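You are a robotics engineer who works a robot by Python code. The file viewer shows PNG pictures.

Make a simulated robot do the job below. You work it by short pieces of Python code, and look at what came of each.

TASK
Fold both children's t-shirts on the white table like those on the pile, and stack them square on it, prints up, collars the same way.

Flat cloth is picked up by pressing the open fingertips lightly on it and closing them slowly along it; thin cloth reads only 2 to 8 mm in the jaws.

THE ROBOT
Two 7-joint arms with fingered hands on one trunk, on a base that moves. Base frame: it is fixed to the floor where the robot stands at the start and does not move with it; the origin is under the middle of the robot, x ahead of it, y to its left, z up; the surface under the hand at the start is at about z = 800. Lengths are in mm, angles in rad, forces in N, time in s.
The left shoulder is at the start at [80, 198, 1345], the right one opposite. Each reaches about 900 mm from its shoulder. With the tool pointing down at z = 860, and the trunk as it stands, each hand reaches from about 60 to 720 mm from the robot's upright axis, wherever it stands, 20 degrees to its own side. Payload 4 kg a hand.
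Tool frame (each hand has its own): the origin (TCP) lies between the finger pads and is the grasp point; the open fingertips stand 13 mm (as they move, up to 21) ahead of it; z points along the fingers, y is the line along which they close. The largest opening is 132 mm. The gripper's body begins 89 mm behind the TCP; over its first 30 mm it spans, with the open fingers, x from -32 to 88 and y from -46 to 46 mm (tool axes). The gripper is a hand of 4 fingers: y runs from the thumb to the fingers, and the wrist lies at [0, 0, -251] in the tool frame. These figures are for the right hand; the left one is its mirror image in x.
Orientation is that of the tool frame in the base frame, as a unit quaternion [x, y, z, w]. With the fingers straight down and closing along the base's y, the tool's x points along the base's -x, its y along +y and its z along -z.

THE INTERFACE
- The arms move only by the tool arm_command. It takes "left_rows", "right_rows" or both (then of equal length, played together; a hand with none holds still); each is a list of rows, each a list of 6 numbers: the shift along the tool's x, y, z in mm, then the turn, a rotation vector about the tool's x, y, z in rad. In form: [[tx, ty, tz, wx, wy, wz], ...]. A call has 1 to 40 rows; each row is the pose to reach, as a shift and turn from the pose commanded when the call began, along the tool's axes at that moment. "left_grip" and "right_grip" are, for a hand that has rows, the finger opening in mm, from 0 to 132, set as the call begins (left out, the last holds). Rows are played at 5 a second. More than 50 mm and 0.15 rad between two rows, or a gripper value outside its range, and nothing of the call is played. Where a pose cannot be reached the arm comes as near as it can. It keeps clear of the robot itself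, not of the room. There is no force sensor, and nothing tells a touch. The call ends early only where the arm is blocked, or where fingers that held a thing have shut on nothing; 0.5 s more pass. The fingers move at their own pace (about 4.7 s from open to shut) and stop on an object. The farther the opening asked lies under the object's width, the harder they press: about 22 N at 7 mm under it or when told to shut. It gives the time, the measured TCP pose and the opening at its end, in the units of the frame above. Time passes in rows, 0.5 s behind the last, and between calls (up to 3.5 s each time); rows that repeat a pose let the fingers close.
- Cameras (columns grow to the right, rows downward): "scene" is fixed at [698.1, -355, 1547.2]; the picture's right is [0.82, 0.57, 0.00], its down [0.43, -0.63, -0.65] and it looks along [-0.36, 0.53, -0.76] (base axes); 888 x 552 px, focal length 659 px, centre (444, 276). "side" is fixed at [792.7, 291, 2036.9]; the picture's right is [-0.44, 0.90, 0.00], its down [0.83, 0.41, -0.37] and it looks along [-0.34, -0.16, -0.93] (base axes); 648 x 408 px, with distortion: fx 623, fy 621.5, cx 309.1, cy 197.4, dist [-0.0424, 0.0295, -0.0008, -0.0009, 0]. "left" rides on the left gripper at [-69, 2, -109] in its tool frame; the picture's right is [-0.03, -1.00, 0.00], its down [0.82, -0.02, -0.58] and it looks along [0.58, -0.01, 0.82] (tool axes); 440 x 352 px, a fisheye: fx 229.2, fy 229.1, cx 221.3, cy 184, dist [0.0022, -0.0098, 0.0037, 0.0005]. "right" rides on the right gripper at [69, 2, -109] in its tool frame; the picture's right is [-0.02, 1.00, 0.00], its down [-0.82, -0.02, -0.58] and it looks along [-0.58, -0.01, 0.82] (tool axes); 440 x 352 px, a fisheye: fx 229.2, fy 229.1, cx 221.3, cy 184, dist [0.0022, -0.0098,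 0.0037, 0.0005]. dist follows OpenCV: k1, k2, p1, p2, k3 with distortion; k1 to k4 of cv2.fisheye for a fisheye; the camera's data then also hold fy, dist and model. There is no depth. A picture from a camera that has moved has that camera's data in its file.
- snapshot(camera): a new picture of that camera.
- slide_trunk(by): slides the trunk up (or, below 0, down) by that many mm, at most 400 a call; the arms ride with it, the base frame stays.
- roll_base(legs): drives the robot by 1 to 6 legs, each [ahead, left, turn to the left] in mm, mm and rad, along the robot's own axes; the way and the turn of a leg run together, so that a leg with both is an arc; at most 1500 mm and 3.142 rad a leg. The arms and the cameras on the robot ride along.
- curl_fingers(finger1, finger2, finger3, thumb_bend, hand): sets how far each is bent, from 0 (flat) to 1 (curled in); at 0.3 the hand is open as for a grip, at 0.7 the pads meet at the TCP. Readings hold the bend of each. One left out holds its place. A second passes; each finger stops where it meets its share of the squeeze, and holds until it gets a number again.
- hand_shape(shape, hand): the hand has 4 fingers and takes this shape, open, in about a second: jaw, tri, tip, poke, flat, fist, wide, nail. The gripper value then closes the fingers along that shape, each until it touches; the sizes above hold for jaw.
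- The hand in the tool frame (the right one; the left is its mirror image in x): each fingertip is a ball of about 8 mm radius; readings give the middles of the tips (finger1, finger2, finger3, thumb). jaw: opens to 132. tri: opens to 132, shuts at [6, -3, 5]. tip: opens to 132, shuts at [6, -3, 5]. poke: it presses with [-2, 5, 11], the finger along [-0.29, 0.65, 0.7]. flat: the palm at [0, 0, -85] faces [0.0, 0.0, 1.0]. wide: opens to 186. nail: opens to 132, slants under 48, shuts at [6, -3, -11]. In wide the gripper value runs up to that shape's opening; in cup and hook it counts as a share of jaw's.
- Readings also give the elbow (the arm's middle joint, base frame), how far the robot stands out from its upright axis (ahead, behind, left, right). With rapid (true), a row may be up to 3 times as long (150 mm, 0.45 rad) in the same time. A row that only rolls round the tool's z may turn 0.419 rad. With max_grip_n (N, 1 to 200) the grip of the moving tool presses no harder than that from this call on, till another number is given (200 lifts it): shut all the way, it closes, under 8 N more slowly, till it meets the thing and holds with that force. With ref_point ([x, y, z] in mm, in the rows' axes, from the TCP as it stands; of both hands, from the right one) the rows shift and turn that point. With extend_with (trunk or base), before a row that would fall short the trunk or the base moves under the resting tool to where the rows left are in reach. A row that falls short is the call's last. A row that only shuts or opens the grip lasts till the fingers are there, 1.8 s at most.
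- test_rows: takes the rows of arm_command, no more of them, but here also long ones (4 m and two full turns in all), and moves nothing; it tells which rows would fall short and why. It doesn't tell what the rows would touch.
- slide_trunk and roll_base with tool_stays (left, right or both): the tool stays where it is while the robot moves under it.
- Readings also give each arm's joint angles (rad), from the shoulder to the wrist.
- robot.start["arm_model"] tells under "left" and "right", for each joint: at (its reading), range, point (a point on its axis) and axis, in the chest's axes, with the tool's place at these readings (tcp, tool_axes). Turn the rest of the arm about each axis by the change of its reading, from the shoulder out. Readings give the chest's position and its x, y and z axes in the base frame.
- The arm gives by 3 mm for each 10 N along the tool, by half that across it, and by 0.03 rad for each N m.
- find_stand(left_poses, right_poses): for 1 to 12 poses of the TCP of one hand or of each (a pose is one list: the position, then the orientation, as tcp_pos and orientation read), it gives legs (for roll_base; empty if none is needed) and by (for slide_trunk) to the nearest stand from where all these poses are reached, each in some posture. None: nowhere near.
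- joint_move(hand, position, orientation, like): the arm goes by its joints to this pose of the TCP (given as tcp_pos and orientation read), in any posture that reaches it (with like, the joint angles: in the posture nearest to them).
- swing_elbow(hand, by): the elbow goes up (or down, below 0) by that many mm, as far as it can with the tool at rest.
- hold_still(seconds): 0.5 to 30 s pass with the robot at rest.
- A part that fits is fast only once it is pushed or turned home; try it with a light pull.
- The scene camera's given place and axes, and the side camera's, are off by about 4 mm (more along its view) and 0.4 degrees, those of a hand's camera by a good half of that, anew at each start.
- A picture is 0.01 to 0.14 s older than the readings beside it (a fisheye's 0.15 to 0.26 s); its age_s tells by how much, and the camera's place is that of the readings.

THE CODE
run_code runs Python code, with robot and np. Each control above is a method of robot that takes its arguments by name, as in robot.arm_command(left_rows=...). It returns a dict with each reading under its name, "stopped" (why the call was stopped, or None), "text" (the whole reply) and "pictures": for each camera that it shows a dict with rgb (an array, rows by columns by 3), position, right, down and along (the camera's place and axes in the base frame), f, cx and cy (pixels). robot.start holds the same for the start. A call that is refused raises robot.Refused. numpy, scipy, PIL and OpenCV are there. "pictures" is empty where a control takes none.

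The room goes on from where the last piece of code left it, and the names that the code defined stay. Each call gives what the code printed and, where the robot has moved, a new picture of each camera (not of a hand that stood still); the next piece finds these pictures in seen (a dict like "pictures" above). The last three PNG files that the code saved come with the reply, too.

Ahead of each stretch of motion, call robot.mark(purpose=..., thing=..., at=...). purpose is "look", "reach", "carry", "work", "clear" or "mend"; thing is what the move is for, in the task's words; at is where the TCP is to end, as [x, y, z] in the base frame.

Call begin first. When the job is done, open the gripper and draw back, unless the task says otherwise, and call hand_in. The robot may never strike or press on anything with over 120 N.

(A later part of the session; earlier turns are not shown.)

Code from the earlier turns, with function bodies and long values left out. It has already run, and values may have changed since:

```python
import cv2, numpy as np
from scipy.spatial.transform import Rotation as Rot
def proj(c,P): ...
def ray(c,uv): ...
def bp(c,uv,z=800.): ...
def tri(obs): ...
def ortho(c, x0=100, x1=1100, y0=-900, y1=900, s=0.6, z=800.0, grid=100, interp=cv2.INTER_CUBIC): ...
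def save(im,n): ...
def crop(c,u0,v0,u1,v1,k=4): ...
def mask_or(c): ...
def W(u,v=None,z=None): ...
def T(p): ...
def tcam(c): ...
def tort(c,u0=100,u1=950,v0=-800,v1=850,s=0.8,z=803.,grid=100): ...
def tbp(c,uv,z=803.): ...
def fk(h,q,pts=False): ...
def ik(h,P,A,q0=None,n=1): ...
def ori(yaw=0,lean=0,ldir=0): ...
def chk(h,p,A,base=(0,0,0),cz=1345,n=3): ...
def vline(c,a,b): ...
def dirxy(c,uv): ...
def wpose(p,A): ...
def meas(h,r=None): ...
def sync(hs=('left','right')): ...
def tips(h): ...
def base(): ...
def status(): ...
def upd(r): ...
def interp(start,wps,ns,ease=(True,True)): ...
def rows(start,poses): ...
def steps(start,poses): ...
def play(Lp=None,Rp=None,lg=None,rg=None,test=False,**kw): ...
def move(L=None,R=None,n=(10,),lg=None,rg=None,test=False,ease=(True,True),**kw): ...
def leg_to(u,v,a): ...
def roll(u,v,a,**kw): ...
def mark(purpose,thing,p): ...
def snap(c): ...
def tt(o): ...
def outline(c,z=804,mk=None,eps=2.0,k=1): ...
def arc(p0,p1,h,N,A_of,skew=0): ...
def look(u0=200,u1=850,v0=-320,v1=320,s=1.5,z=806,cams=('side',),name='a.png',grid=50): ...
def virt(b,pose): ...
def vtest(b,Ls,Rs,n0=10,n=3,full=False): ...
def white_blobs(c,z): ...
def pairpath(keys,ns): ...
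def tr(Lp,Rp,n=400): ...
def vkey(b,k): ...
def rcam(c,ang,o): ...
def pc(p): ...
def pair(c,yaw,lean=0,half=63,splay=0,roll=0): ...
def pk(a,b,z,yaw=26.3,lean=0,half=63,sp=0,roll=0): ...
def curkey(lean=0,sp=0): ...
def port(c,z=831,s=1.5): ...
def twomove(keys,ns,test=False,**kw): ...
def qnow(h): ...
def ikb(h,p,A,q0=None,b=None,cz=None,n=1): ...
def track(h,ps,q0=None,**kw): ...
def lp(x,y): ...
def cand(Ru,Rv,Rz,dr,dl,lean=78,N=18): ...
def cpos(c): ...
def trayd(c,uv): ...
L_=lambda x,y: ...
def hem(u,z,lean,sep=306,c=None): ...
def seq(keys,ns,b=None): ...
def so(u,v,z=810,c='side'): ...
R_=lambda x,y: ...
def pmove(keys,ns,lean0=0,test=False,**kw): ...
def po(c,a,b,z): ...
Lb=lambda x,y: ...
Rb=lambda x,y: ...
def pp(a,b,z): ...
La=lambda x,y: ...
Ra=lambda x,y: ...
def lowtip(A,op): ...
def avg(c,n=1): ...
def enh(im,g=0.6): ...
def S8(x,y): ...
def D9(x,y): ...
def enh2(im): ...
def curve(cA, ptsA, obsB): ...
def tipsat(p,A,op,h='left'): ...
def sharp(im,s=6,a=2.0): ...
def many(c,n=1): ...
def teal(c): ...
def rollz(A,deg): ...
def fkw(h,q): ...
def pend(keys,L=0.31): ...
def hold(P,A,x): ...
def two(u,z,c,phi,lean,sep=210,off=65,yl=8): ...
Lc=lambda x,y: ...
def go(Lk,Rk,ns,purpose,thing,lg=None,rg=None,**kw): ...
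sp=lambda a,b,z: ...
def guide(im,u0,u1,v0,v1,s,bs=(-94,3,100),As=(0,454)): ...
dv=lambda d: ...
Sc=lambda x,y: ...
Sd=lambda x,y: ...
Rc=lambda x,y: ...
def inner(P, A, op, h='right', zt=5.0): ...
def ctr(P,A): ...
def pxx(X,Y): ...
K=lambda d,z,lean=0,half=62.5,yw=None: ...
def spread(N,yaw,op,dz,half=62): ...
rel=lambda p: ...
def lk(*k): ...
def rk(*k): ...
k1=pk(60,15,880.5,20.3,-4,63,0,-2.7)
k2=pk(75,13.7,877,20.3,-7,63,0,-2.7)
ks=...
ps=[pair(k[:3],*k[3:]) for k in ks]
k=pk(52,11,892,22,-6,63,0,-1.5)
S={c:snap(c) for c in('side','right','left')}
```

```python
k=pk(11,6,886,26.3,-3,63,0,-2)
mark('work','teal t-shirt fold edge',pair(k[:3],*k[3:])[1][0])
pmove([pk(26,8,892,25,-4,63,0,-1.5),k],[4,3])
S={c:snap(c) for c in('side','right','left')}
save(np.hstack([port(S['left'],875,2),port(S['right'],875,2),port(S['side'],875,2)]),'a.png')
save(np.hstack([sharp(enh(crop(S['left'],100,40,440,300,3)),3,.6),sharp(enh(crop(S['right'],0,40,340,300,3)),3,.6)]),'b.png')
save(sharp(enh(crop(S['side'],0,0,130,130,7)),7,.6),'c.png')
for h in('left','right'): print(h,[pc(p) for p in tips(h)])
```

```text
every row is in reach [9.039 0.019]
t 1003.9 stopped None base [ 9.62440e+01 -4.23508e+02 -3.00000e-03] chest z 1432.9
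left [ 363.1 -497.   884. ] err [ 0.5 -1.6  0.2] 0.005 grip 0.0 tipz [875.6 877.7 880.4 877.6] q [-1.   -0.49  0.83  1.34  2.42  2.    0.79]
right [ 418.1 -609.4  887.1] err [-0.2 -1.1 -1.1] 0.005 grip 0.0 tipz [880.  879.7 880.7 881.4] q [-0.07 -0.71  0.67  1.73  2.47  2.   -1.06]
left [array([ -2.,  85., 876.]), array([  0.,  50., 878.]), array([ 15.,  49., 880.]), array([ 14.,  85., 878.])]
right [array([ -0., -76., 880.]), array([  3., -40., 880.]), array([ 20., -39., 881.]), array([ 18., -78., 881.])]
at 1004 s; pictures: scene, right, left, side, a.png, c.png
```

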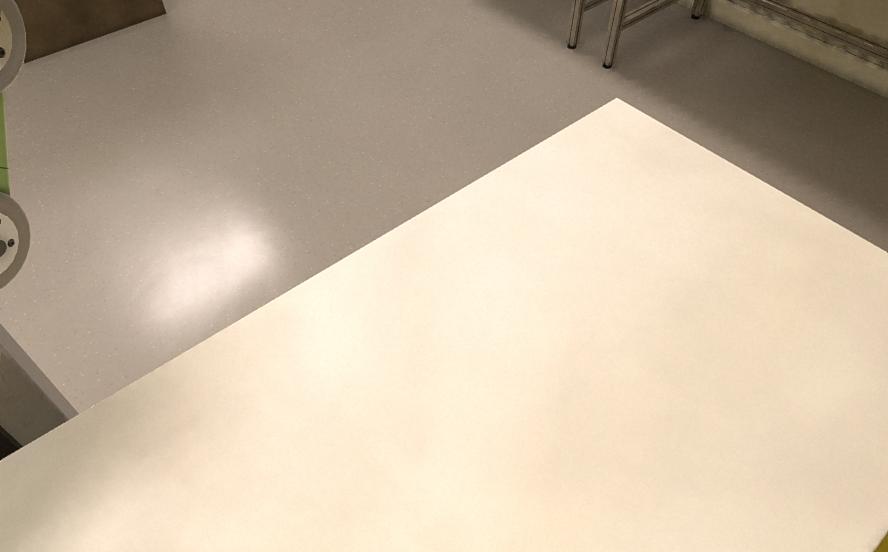

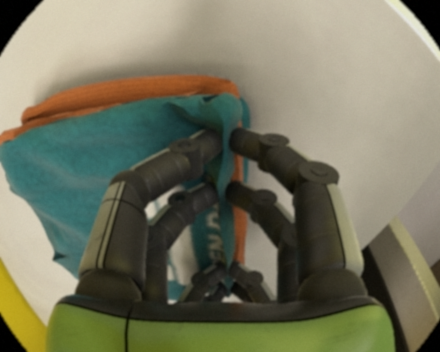

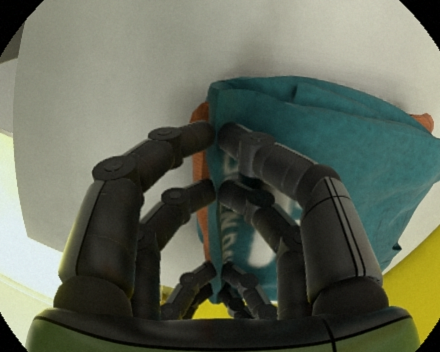

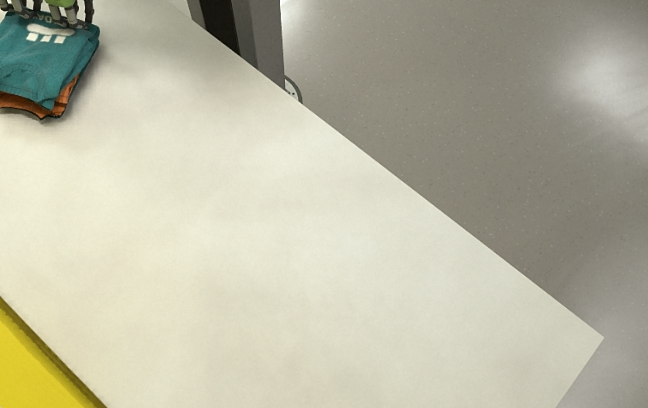

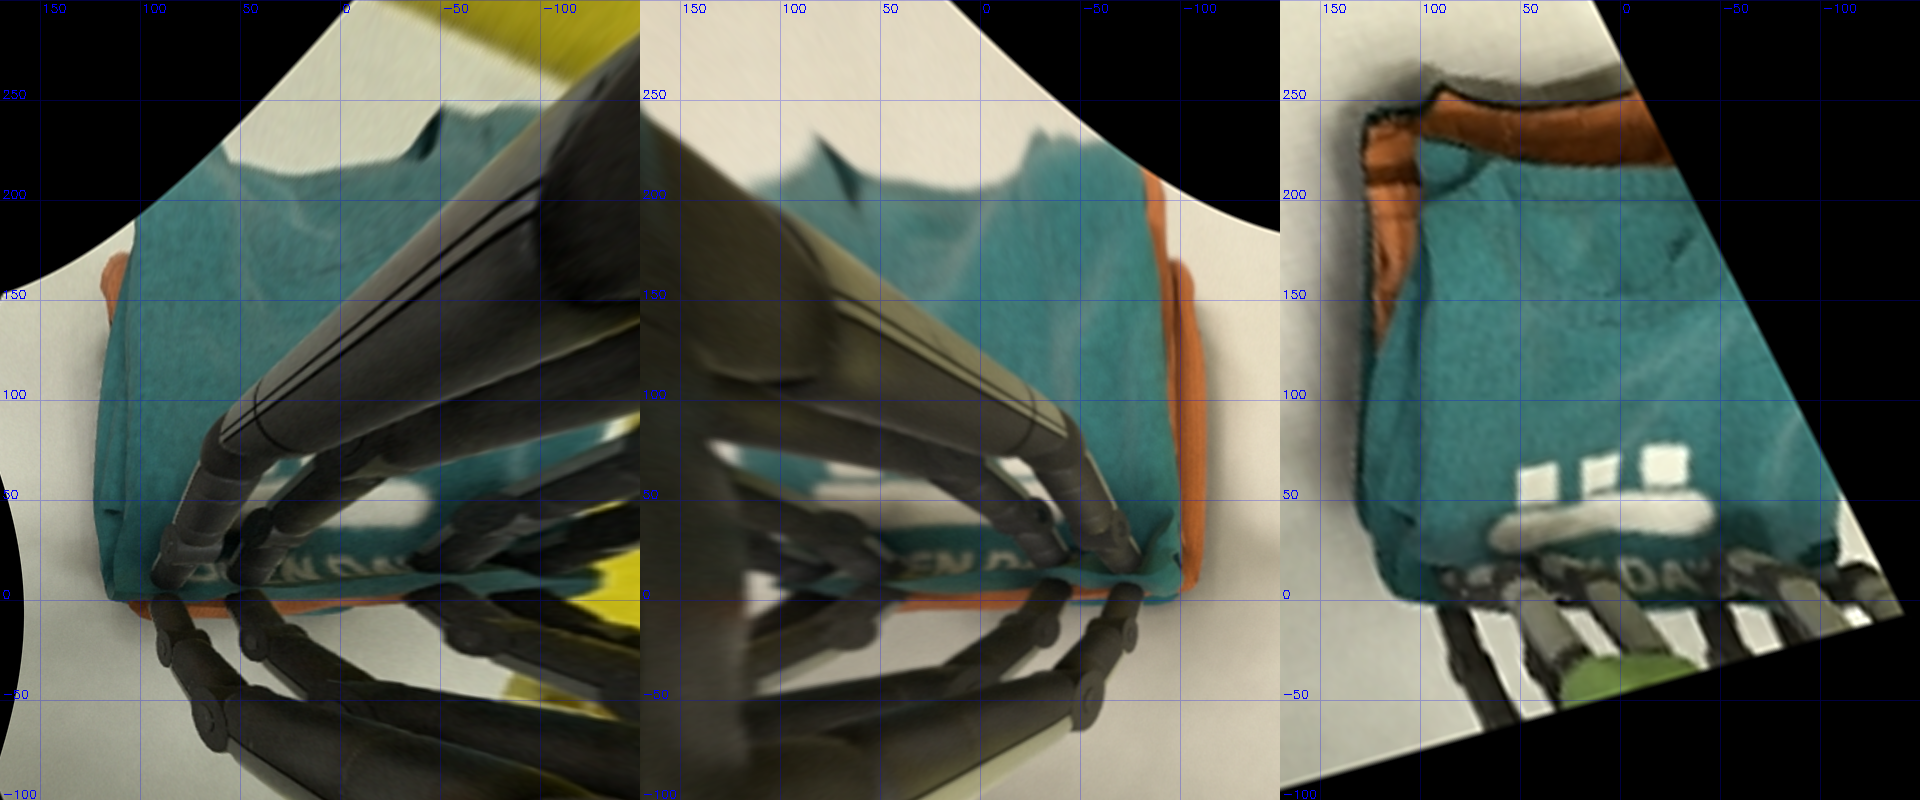

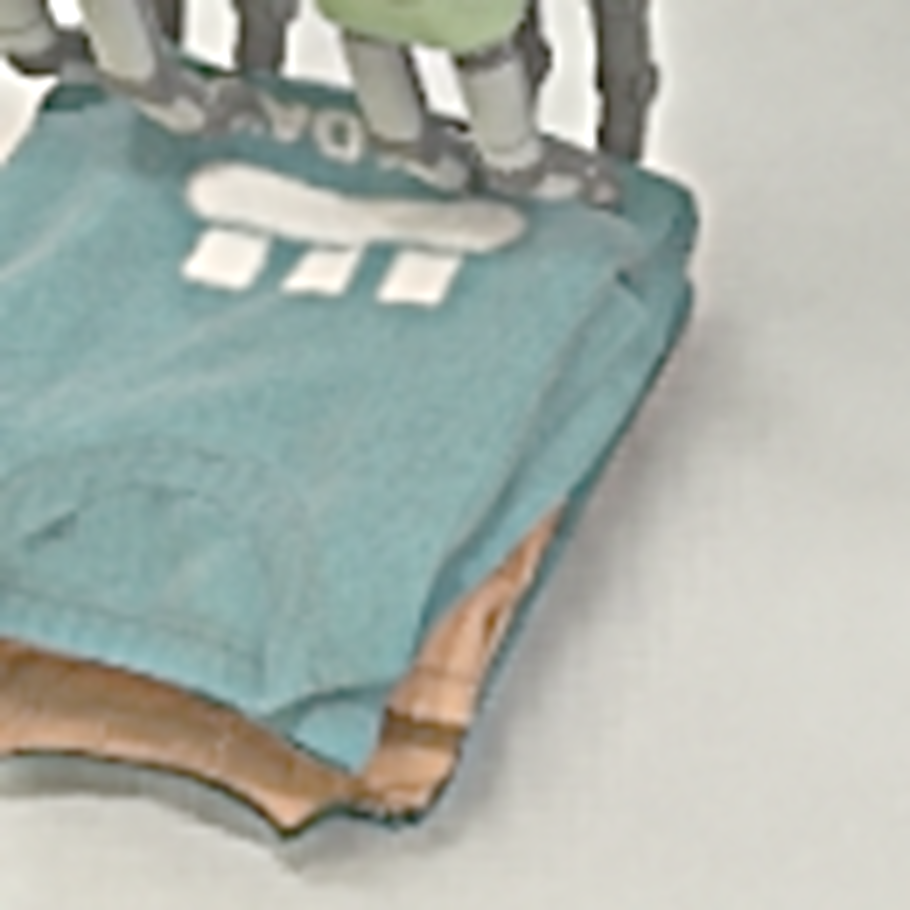

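```python
k=pk(4,6,965,26.3,0,68,0,0)
mark('clear','teal t-shirt',pair(k[:3],*k[3:])[1][0])
pmove([pk(9,6,890,26.3,-3,63,0,-2),pk(6,6,915,26.3,-2,64,0,-1),k],[5,3,3],lg=70,rg=70)
S={c:snap(c) for c in('side','right','left')}
save(np.hstack([port(S['left'],875,2),port(S['right'],875,2),port(S['side'],875,2)]),'a.png')
save(np.hstack([sharp(enh(crop(S['left'],100,40,440,300,3)),3,.6),sharp(enh(crop(S['right'],0,40,340,300,3)),3,.6)]),'b.png')
save(sharp(enh(crop(S['side'],0,0,130,130,7)),7,.6),'c.png')
```

```text
every row is in reach [2.1572e+01 1.6000e-02]
t 1008.1 stopped None base [ 9.62440e+01 -4.23508e+02 -3.00000e-03] chest z 1432.9
left [ 354.7 -494.6  963.9] err [ 0.7 -0.7 -1.1] 0.005 grip 70.0 tipz [959.1 958.9 959.  959.5] q [-0.98 -0.59  1.08  1.37  2.25  2.37  0.56]
right [ 414.5 -617.8  964.2] err [ 0.2 -1.9 -0.8] 0.006 grip 70.0 tipz [959.5 958.6 959.5 959.5] q [-0.02 -0.81  0.95  1.74  2.23  2.4  -1.35]
at 1008 s; pictures: scene, right, left, side, a.png, c.png
```

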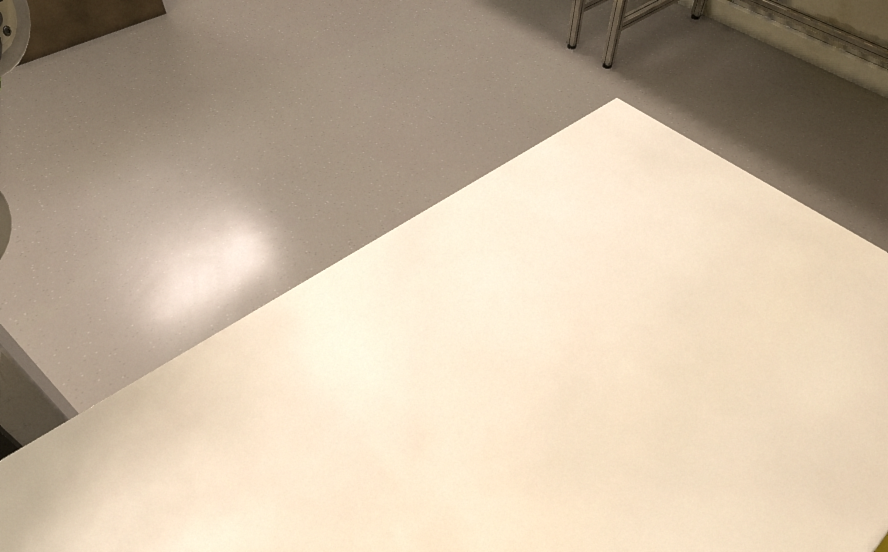

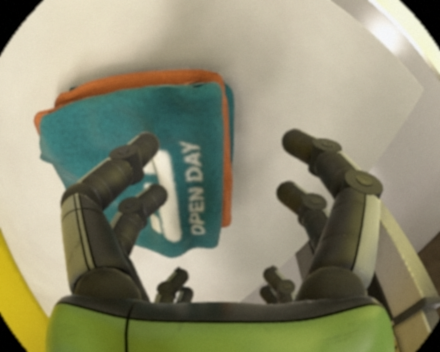

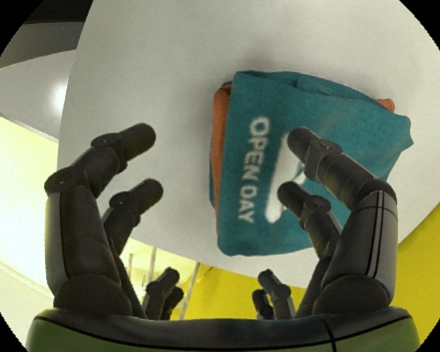

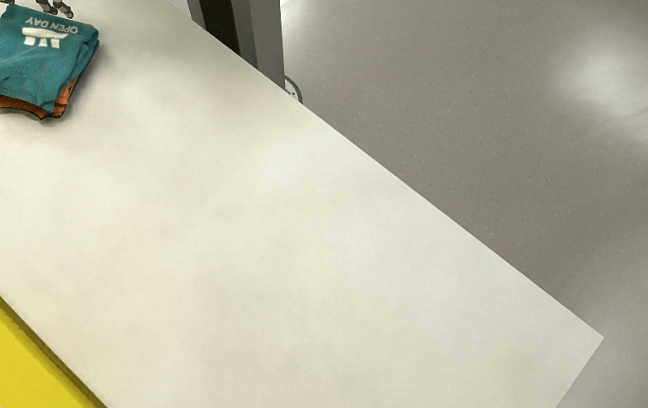

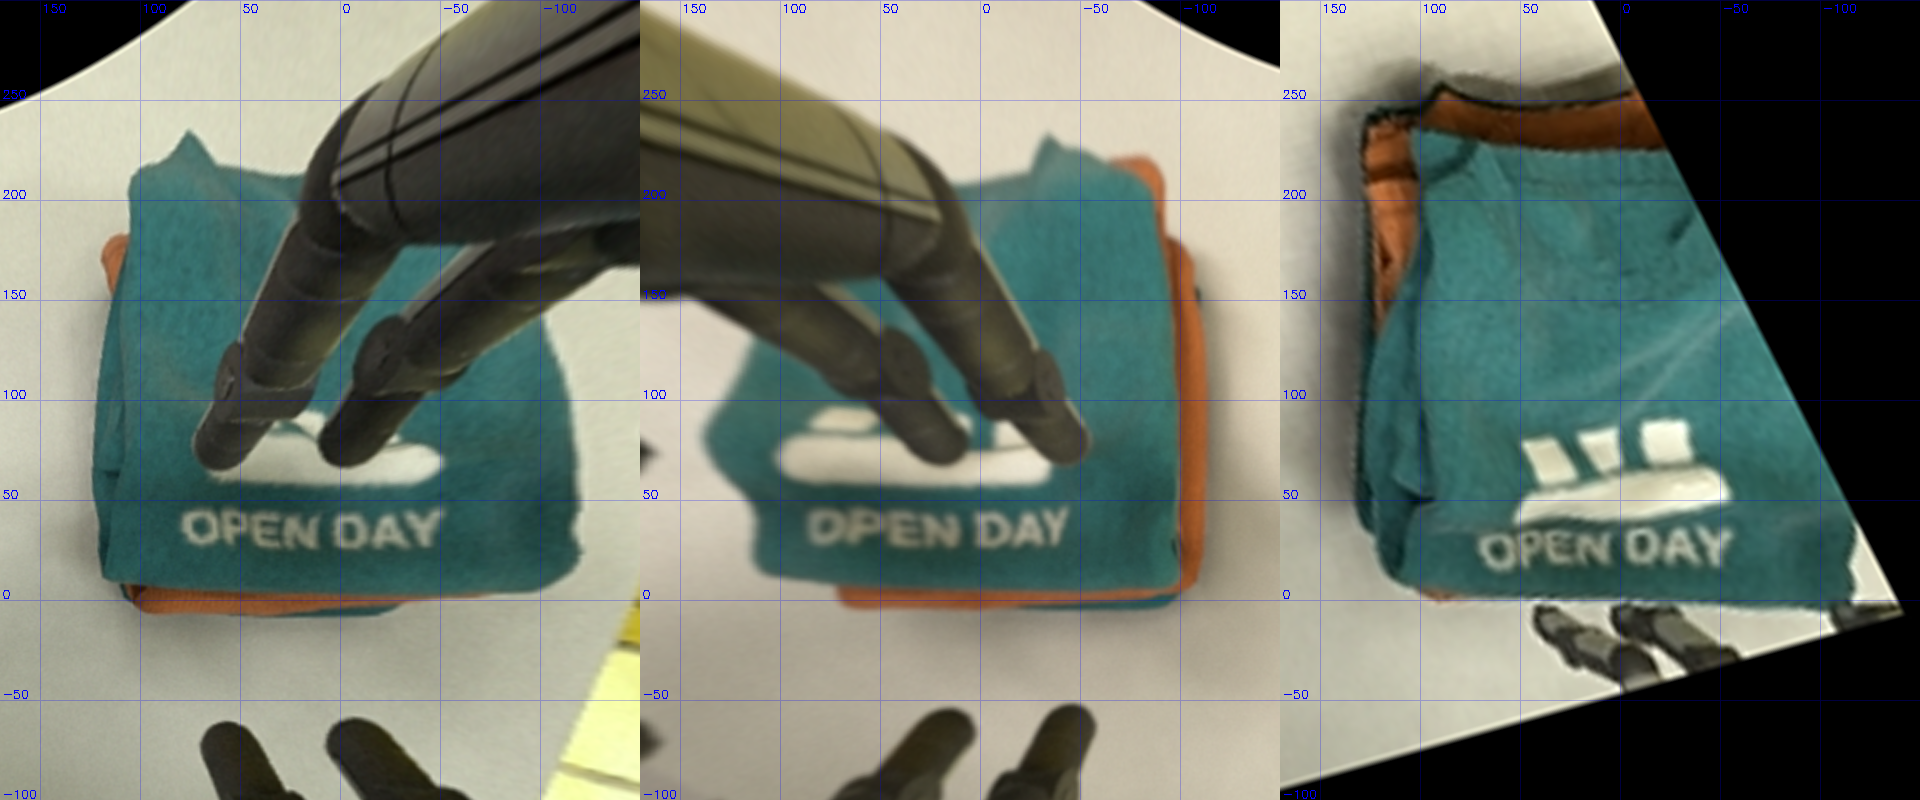

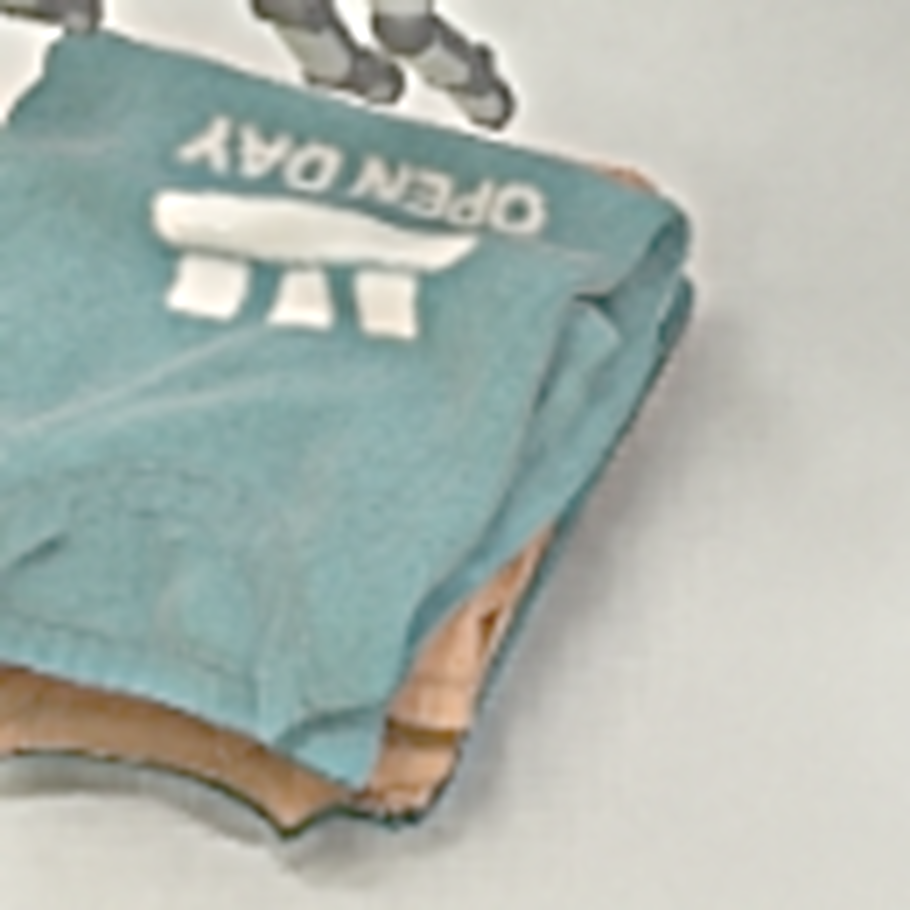

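```python
rows=[]
for z in (880,895,910):
    rows.append(np.hstack([port(S[c],z,2)[340:640] for c in('left','right','side')]))
save(np.vstack(rows),'a.png')
save(np.hstack([sharp(enh(crop(S['left'],190,50,430,280,4)),4,.6),sharp(enh(crop(S['right'],20,50,260,280,4)),4,.6)]),'b.png')
for c in('left','right','side'):
    p=T(np.array(S[c]['position'])) if False else cpos(S[c]); print(c,pc(np.array(p)))
```

```text
left [  -3.  142. 1072.]
right [   5. -134. 1073.]
side [ 722.  819. 2037.]
at 1008 s; pictures: a.png, b.png
```

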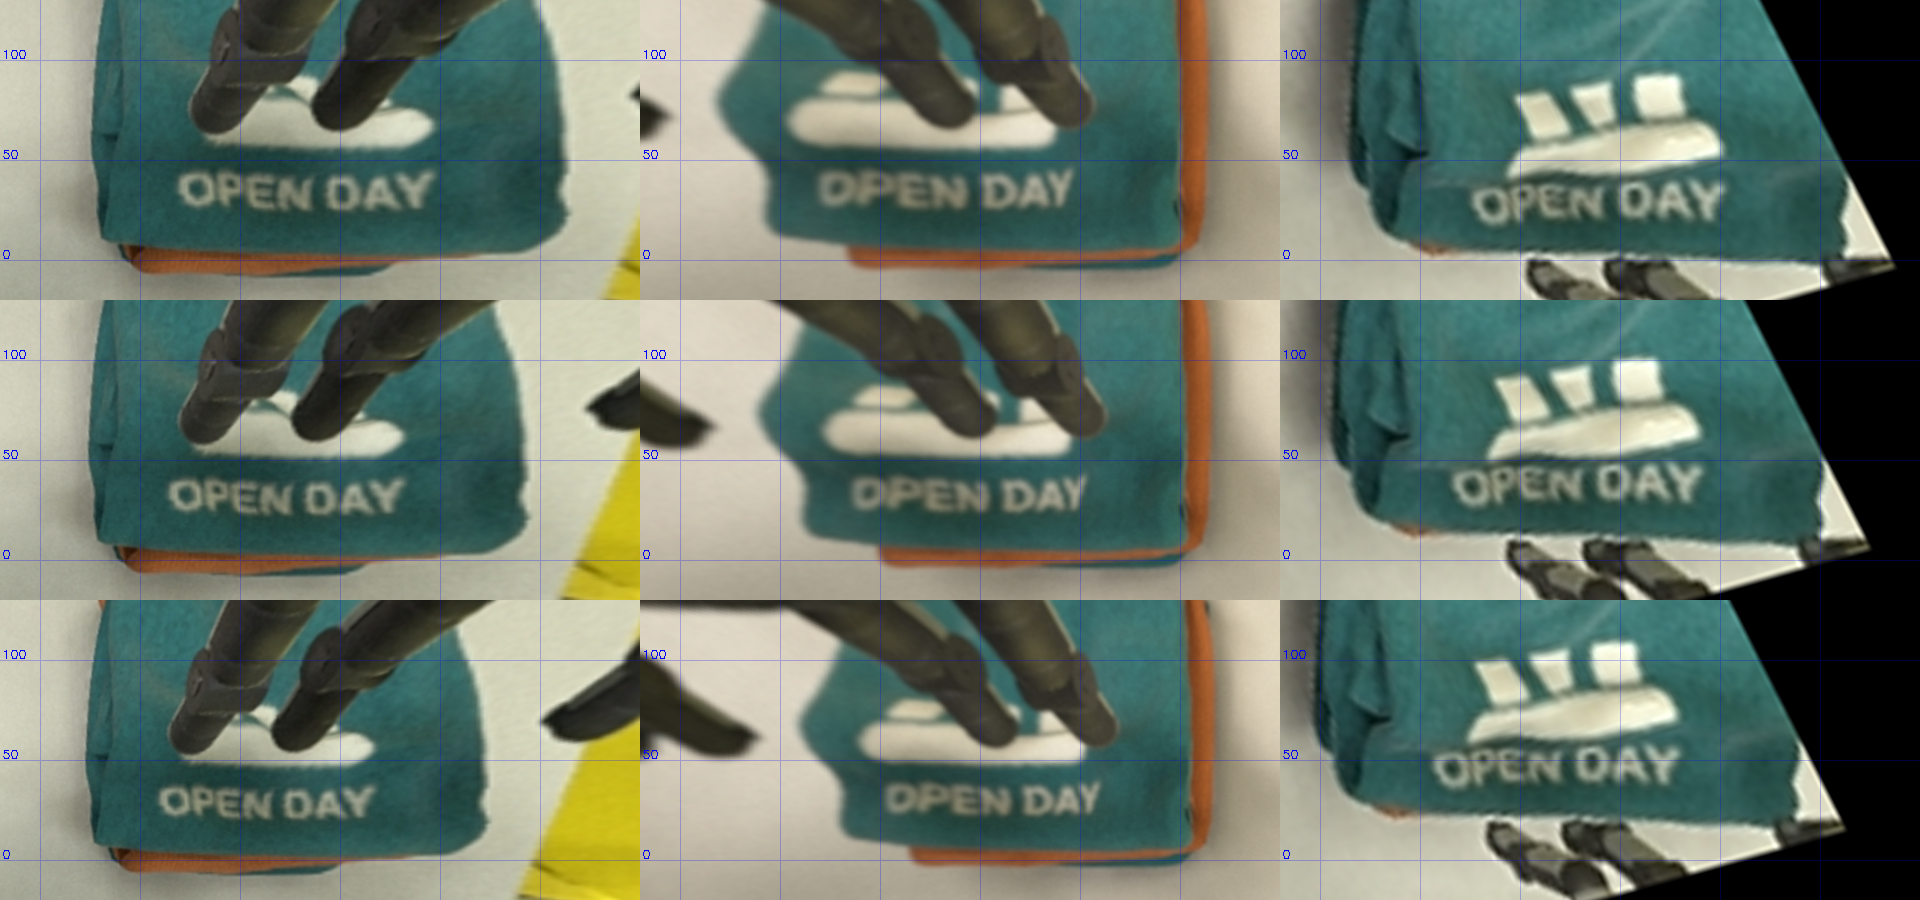

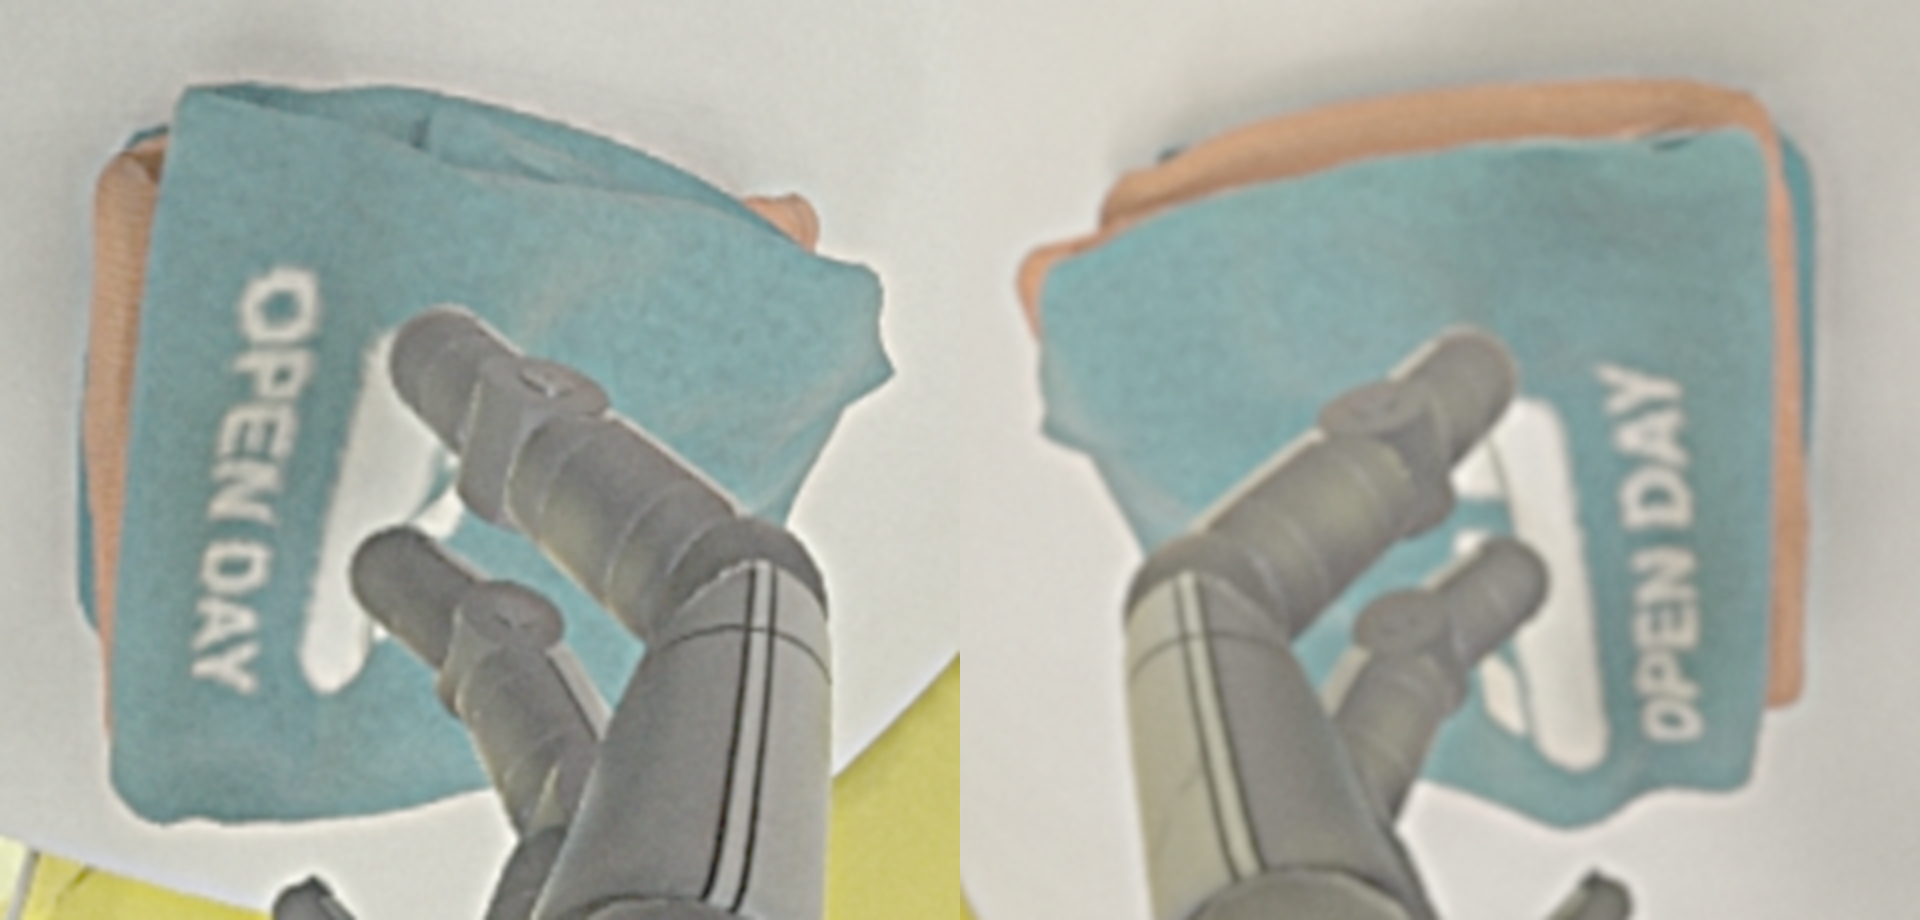

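```python
def L1(a,b,z,yaw=25.8,lean=0): return lk(a,b-63,z,yaw,lean,63)
mark('work','teal t-shirt (smooth top)',L1(-22,68,886)[0])
ks=[L1(-4,70,915),L1(-7,68,886),L1(-21,68,885),L1(-27,72,915),L1(-28,80,950)]
go(ks,None,[3,3,4,3,2],'work','teal t-shirt (smooth top)')
S={c:snap(c) for c in('side','right','left')}
save(np.hstack([port(S['left'],880,2),port(S['right'],880,2),port(S['side'],880,2)]),'a.png')
save(np.hstack([sharp(enh(crop(S['left'],190,50,430,280,4)),4,.6),sharp(enh(crop(S['right'],20,50,260,280,4)),4,.6)]),'b.png')
save(sharp(enh(crop(S['side'],0,0,130,130,7)),7,.6),'c.png')
```

```text
Traceback (most recent call last):
  File "code392", line 4, in <module>
    go(ks,None,[3,3,4,3,2],'work','teal t-shirt (smooth top)')
    ~~^^^^^^^^^^^^^^^^^^^^^^^^^^^^^^^^^^^^^^^^^^^^^^^^^^^^^^^^
  File "code285", line 12, in go
    n=sum(ns); t_=tr(Lp or [cmd['left']]*n,Rp or [cmd['right']]*n); print(t_,ns)
                  ~~^^^^^^^^^^^^^^^^^^^^^^^^^^^^^^^^^^^^^^^^^^^^^^
  File "code41", line 17, in tr
    r=robot.test_rows(left_rows=rows(cmd['left'],Lp),right_rows=rows(cmd['right'],Rp))
                                ~~~~^^^^^^^^^^^^^^^^
TypeError: 'list' object is not callable
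at 1008 s; pictures: none, as the robot has not moved
```

```python
def rows(start,poses):
    p0,A0=start
    return [list(map(float,np.r_[A0.T@(p-p0),Rot.from_matrix(A0.T@A).as_rotvec()])) for p,A in poses]
ks=[L1(-4,70,915),L1(-7,68,886),L1(-21,68,885),L1(-27,72,915),L1(-28,80,950)]
go(ks,None,[3,3,4,3,2],'work','teal t-shirt (smooth top)')
S={c:snap(c) for c in('side','right','left')}
save(np.hstack([port(S['left'],880,2),port(S['right'],880,2),port(S['side'],880,2)]),'a.png')
save(np.hstack([sharp(enh(crop(S['left'],190,50,430,280,4)),4,.6),sharp(enh(crop(S['right'],20,50,260,280,4)),4,.6)]),'b.png')
save(sharp(enh(crop(S['side'],0,0,130,130,7)),7,.6),'c.png')
```

```text
every row is in reach [3, 3, 4, 3, 2]
t 1011.5 stopped None base [ 9.62440e+01 -4.23508e+02 -3.00000e-03] chest z 1432.9
left [ 323.1 -502.7  949.8] err [ 0.  -1.  -0.2] 0.006 grip 70.0 tipz [945.  944.8 944.9 945.4] q [-1.08 -0.61  1.04  1.4   2.29  2.31  0.69]
right [ 414.3 -617.6  964.3] err [ 0.1 -1.8 -0.7] 0.006 grip 70.0 tipz [959.6 958.7 959.6 959.6] q [-0.02 -0.81  0.95  1.74  2.23  2.4  -1.35]
at 1012 s; pictures: scene, left, side, a.png, b.png, c.png
```

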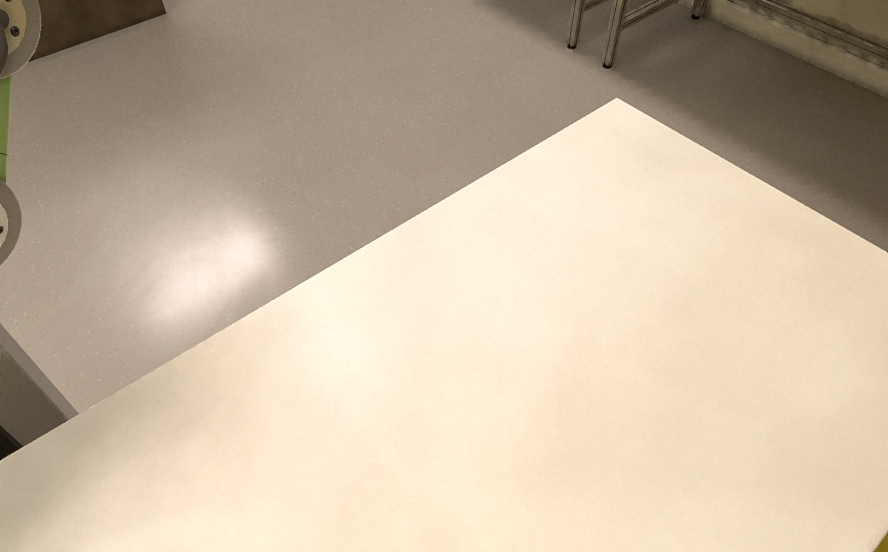

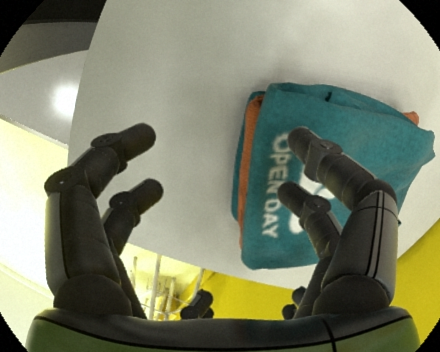

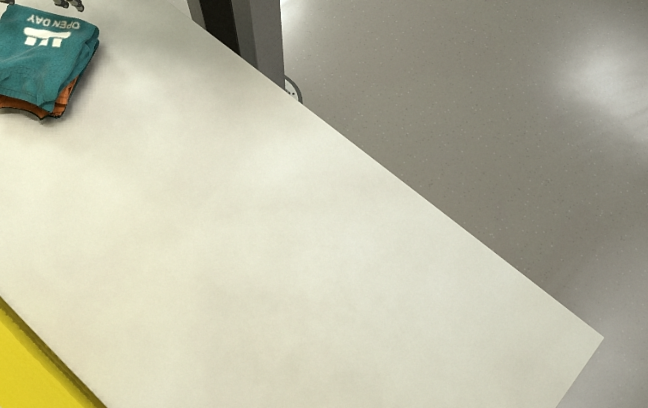

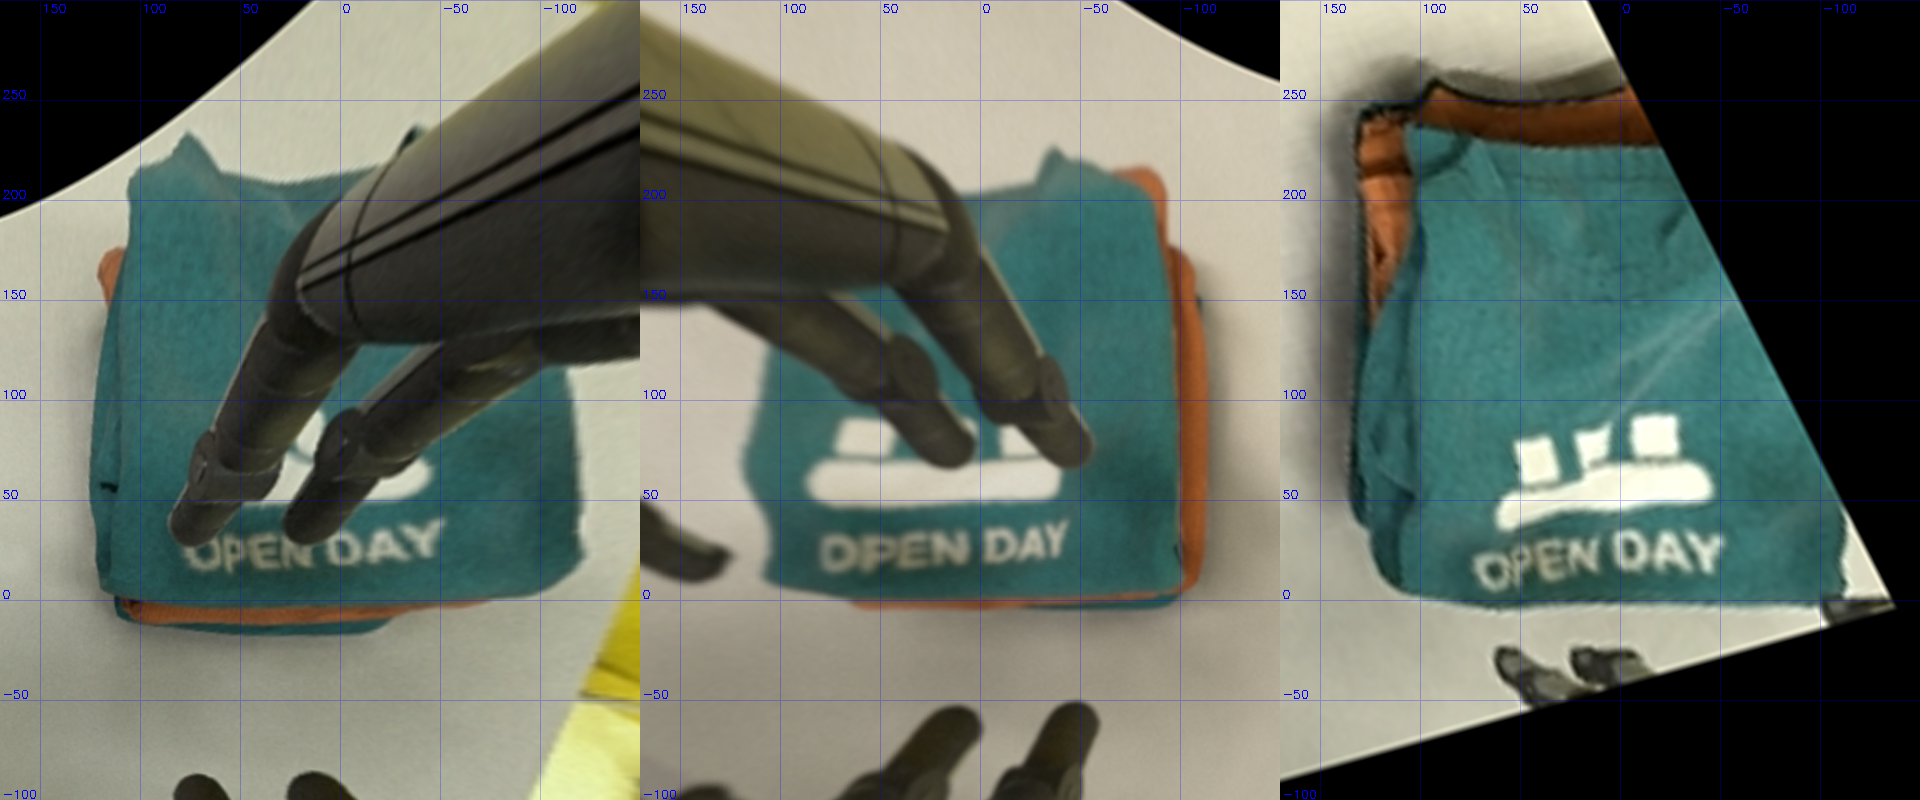

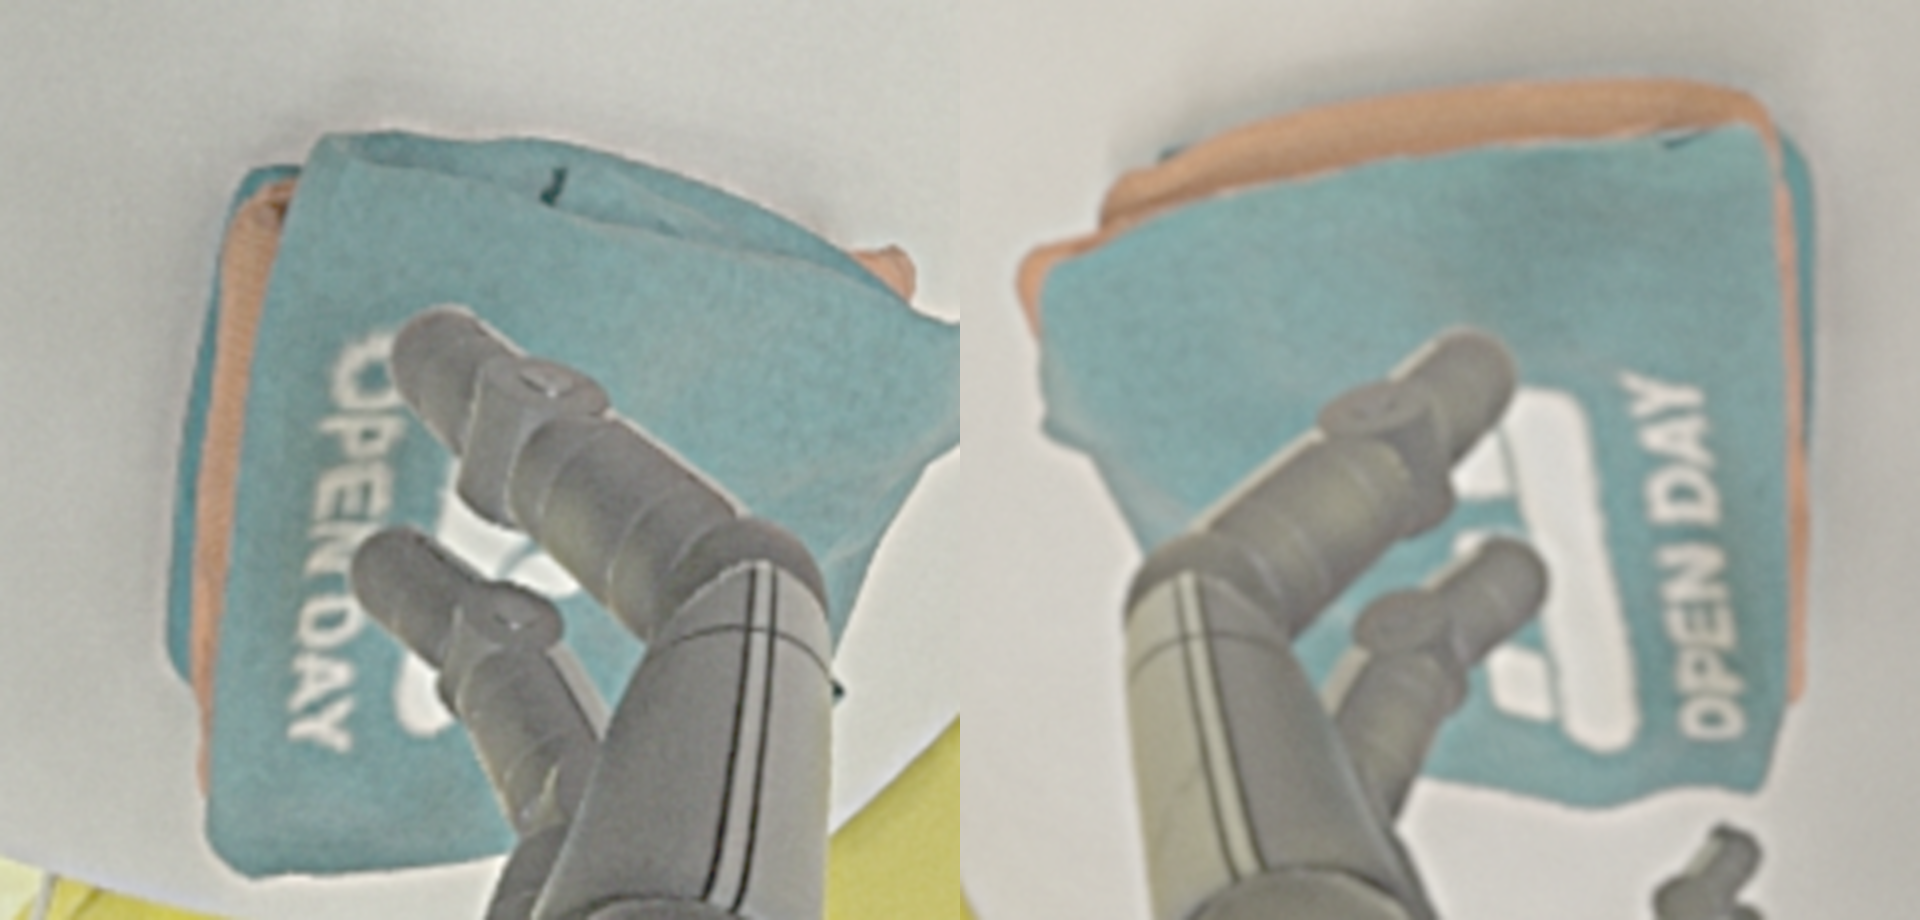

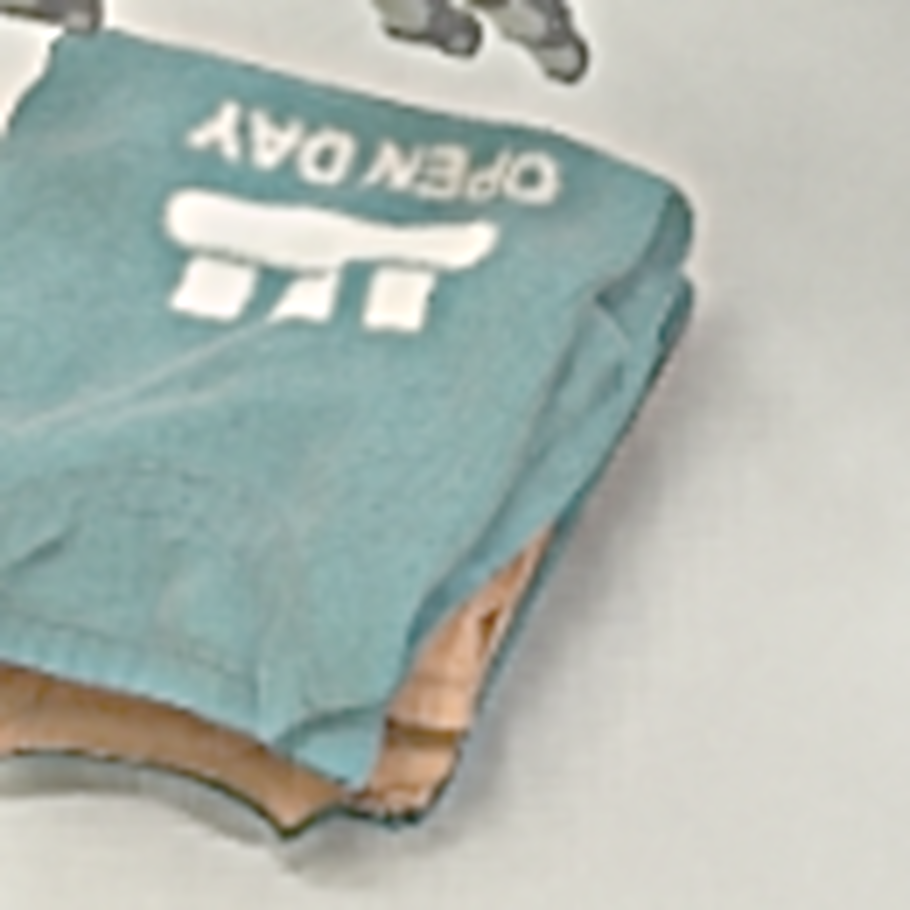

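```python
def R1(a,b,z,yaw=25.8,lean=0): return rk(a,b+63,z,yaw,lean,63)
go([L1(-10,185,1030,20,-12)],[R1(0,-135,1030,20,-12)],[8],'clear','pile of t-shirts',lg=110,rg=110)
S={c:snap(c) for c in('side','right','left')}
save(np.hstack([port(S['left'],875,2),port(S['right'],875,2),port(S['side'],875,2)]),'a.png')
save(np.hstack([sharp(enh(crop(S['left'],170,70,410,300,4)),4,.6),sharp(enh(crop(S['right'],30,70,270,300,4)),4,.6)]),'b.png')
save(sharp(enh(crop(S['side'],0,0,130,130,7)),7,.6),'c.png')
```

```text
every row is in reach [8]
STOPPED stopped in row 4 (right hand): the arm was blocked (arm near the robot's body); the commanded pose is now the measured one
resync left [ 17.3 -79.2 -59. ]
time_s: 1013.3
left_tcp_pos: [184.6, -541.6, 971.0]
left_orientation: [0.762, -0.647, 0.019, -0.02]
left_gripper_width: 108.9
left_shape: jaw
left_bend: [0.37, 0.37, 0.37, 0.37]
left_fingertips: [[-17.6, 63.4, 5.2], [18.2, 62.3, 5.4], [17.5, -61.9, 4.4], [-17.8, -63.6, 5.5]]
left_joint angles: [-1.1, -0.754, 1.136, 1.494, 2.185, 2.382, 0.614]
left_elbow: [108.0, -246.0, 1165.0]
right_tcp_pos: [241
resync right [-14.9  50.1 -48.9]
time_s: 1013.3
left_tcp_pos: [184.6, -541.6, 971.0]
left_orientation: [0.762, -0.647, 0.019, -0.02]
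left_gripper_width: 108.9
left_shape: jaw
left_bend: [0.37, 0.37, 0.37, 0.37]
left_fingertips: [[-17.6, 63.4, 5.2], [18.2, 62.3, 5.4], [17.5, -61.9, 4.4], [-17.8, -63.6, 5.5]]
left_joint angles: [-1.1, -0.754, 1.136, 1.494, 2.185, 2.382, 0.614]
left_elbow: [108.0, -246.0, 1165.0]
right_tcp_pos: [241
t 1013.3 stopped stopped in row 4 (right hand): the arm was blocked (arm near the robot's body); the commanded pose is now the measured one base [ 9.62190e+01 -4.23411e+02 -3.00000e-03] chest z 1429.5
left [ 318.1 -475.6  971. ] err [0. 0. 0.] 0.0 grip 108.9 tipz [962.3 962.2 970.1 969. ] q [-1.1  -0.75  1.14  1.49  2.18  2.38  0.61]
right [ 420.  -636.4  981.1] err [0. 0. 0.] 0.0 grip 108.2 tipz [972.2 972.8 980.3 979.7] q [ 0.08 -0.81  0.95  1.82  2.22  2.45 -1.45]
at 1013 s; pictures: scene, right, left, side, a.png, b.png, c.png
```

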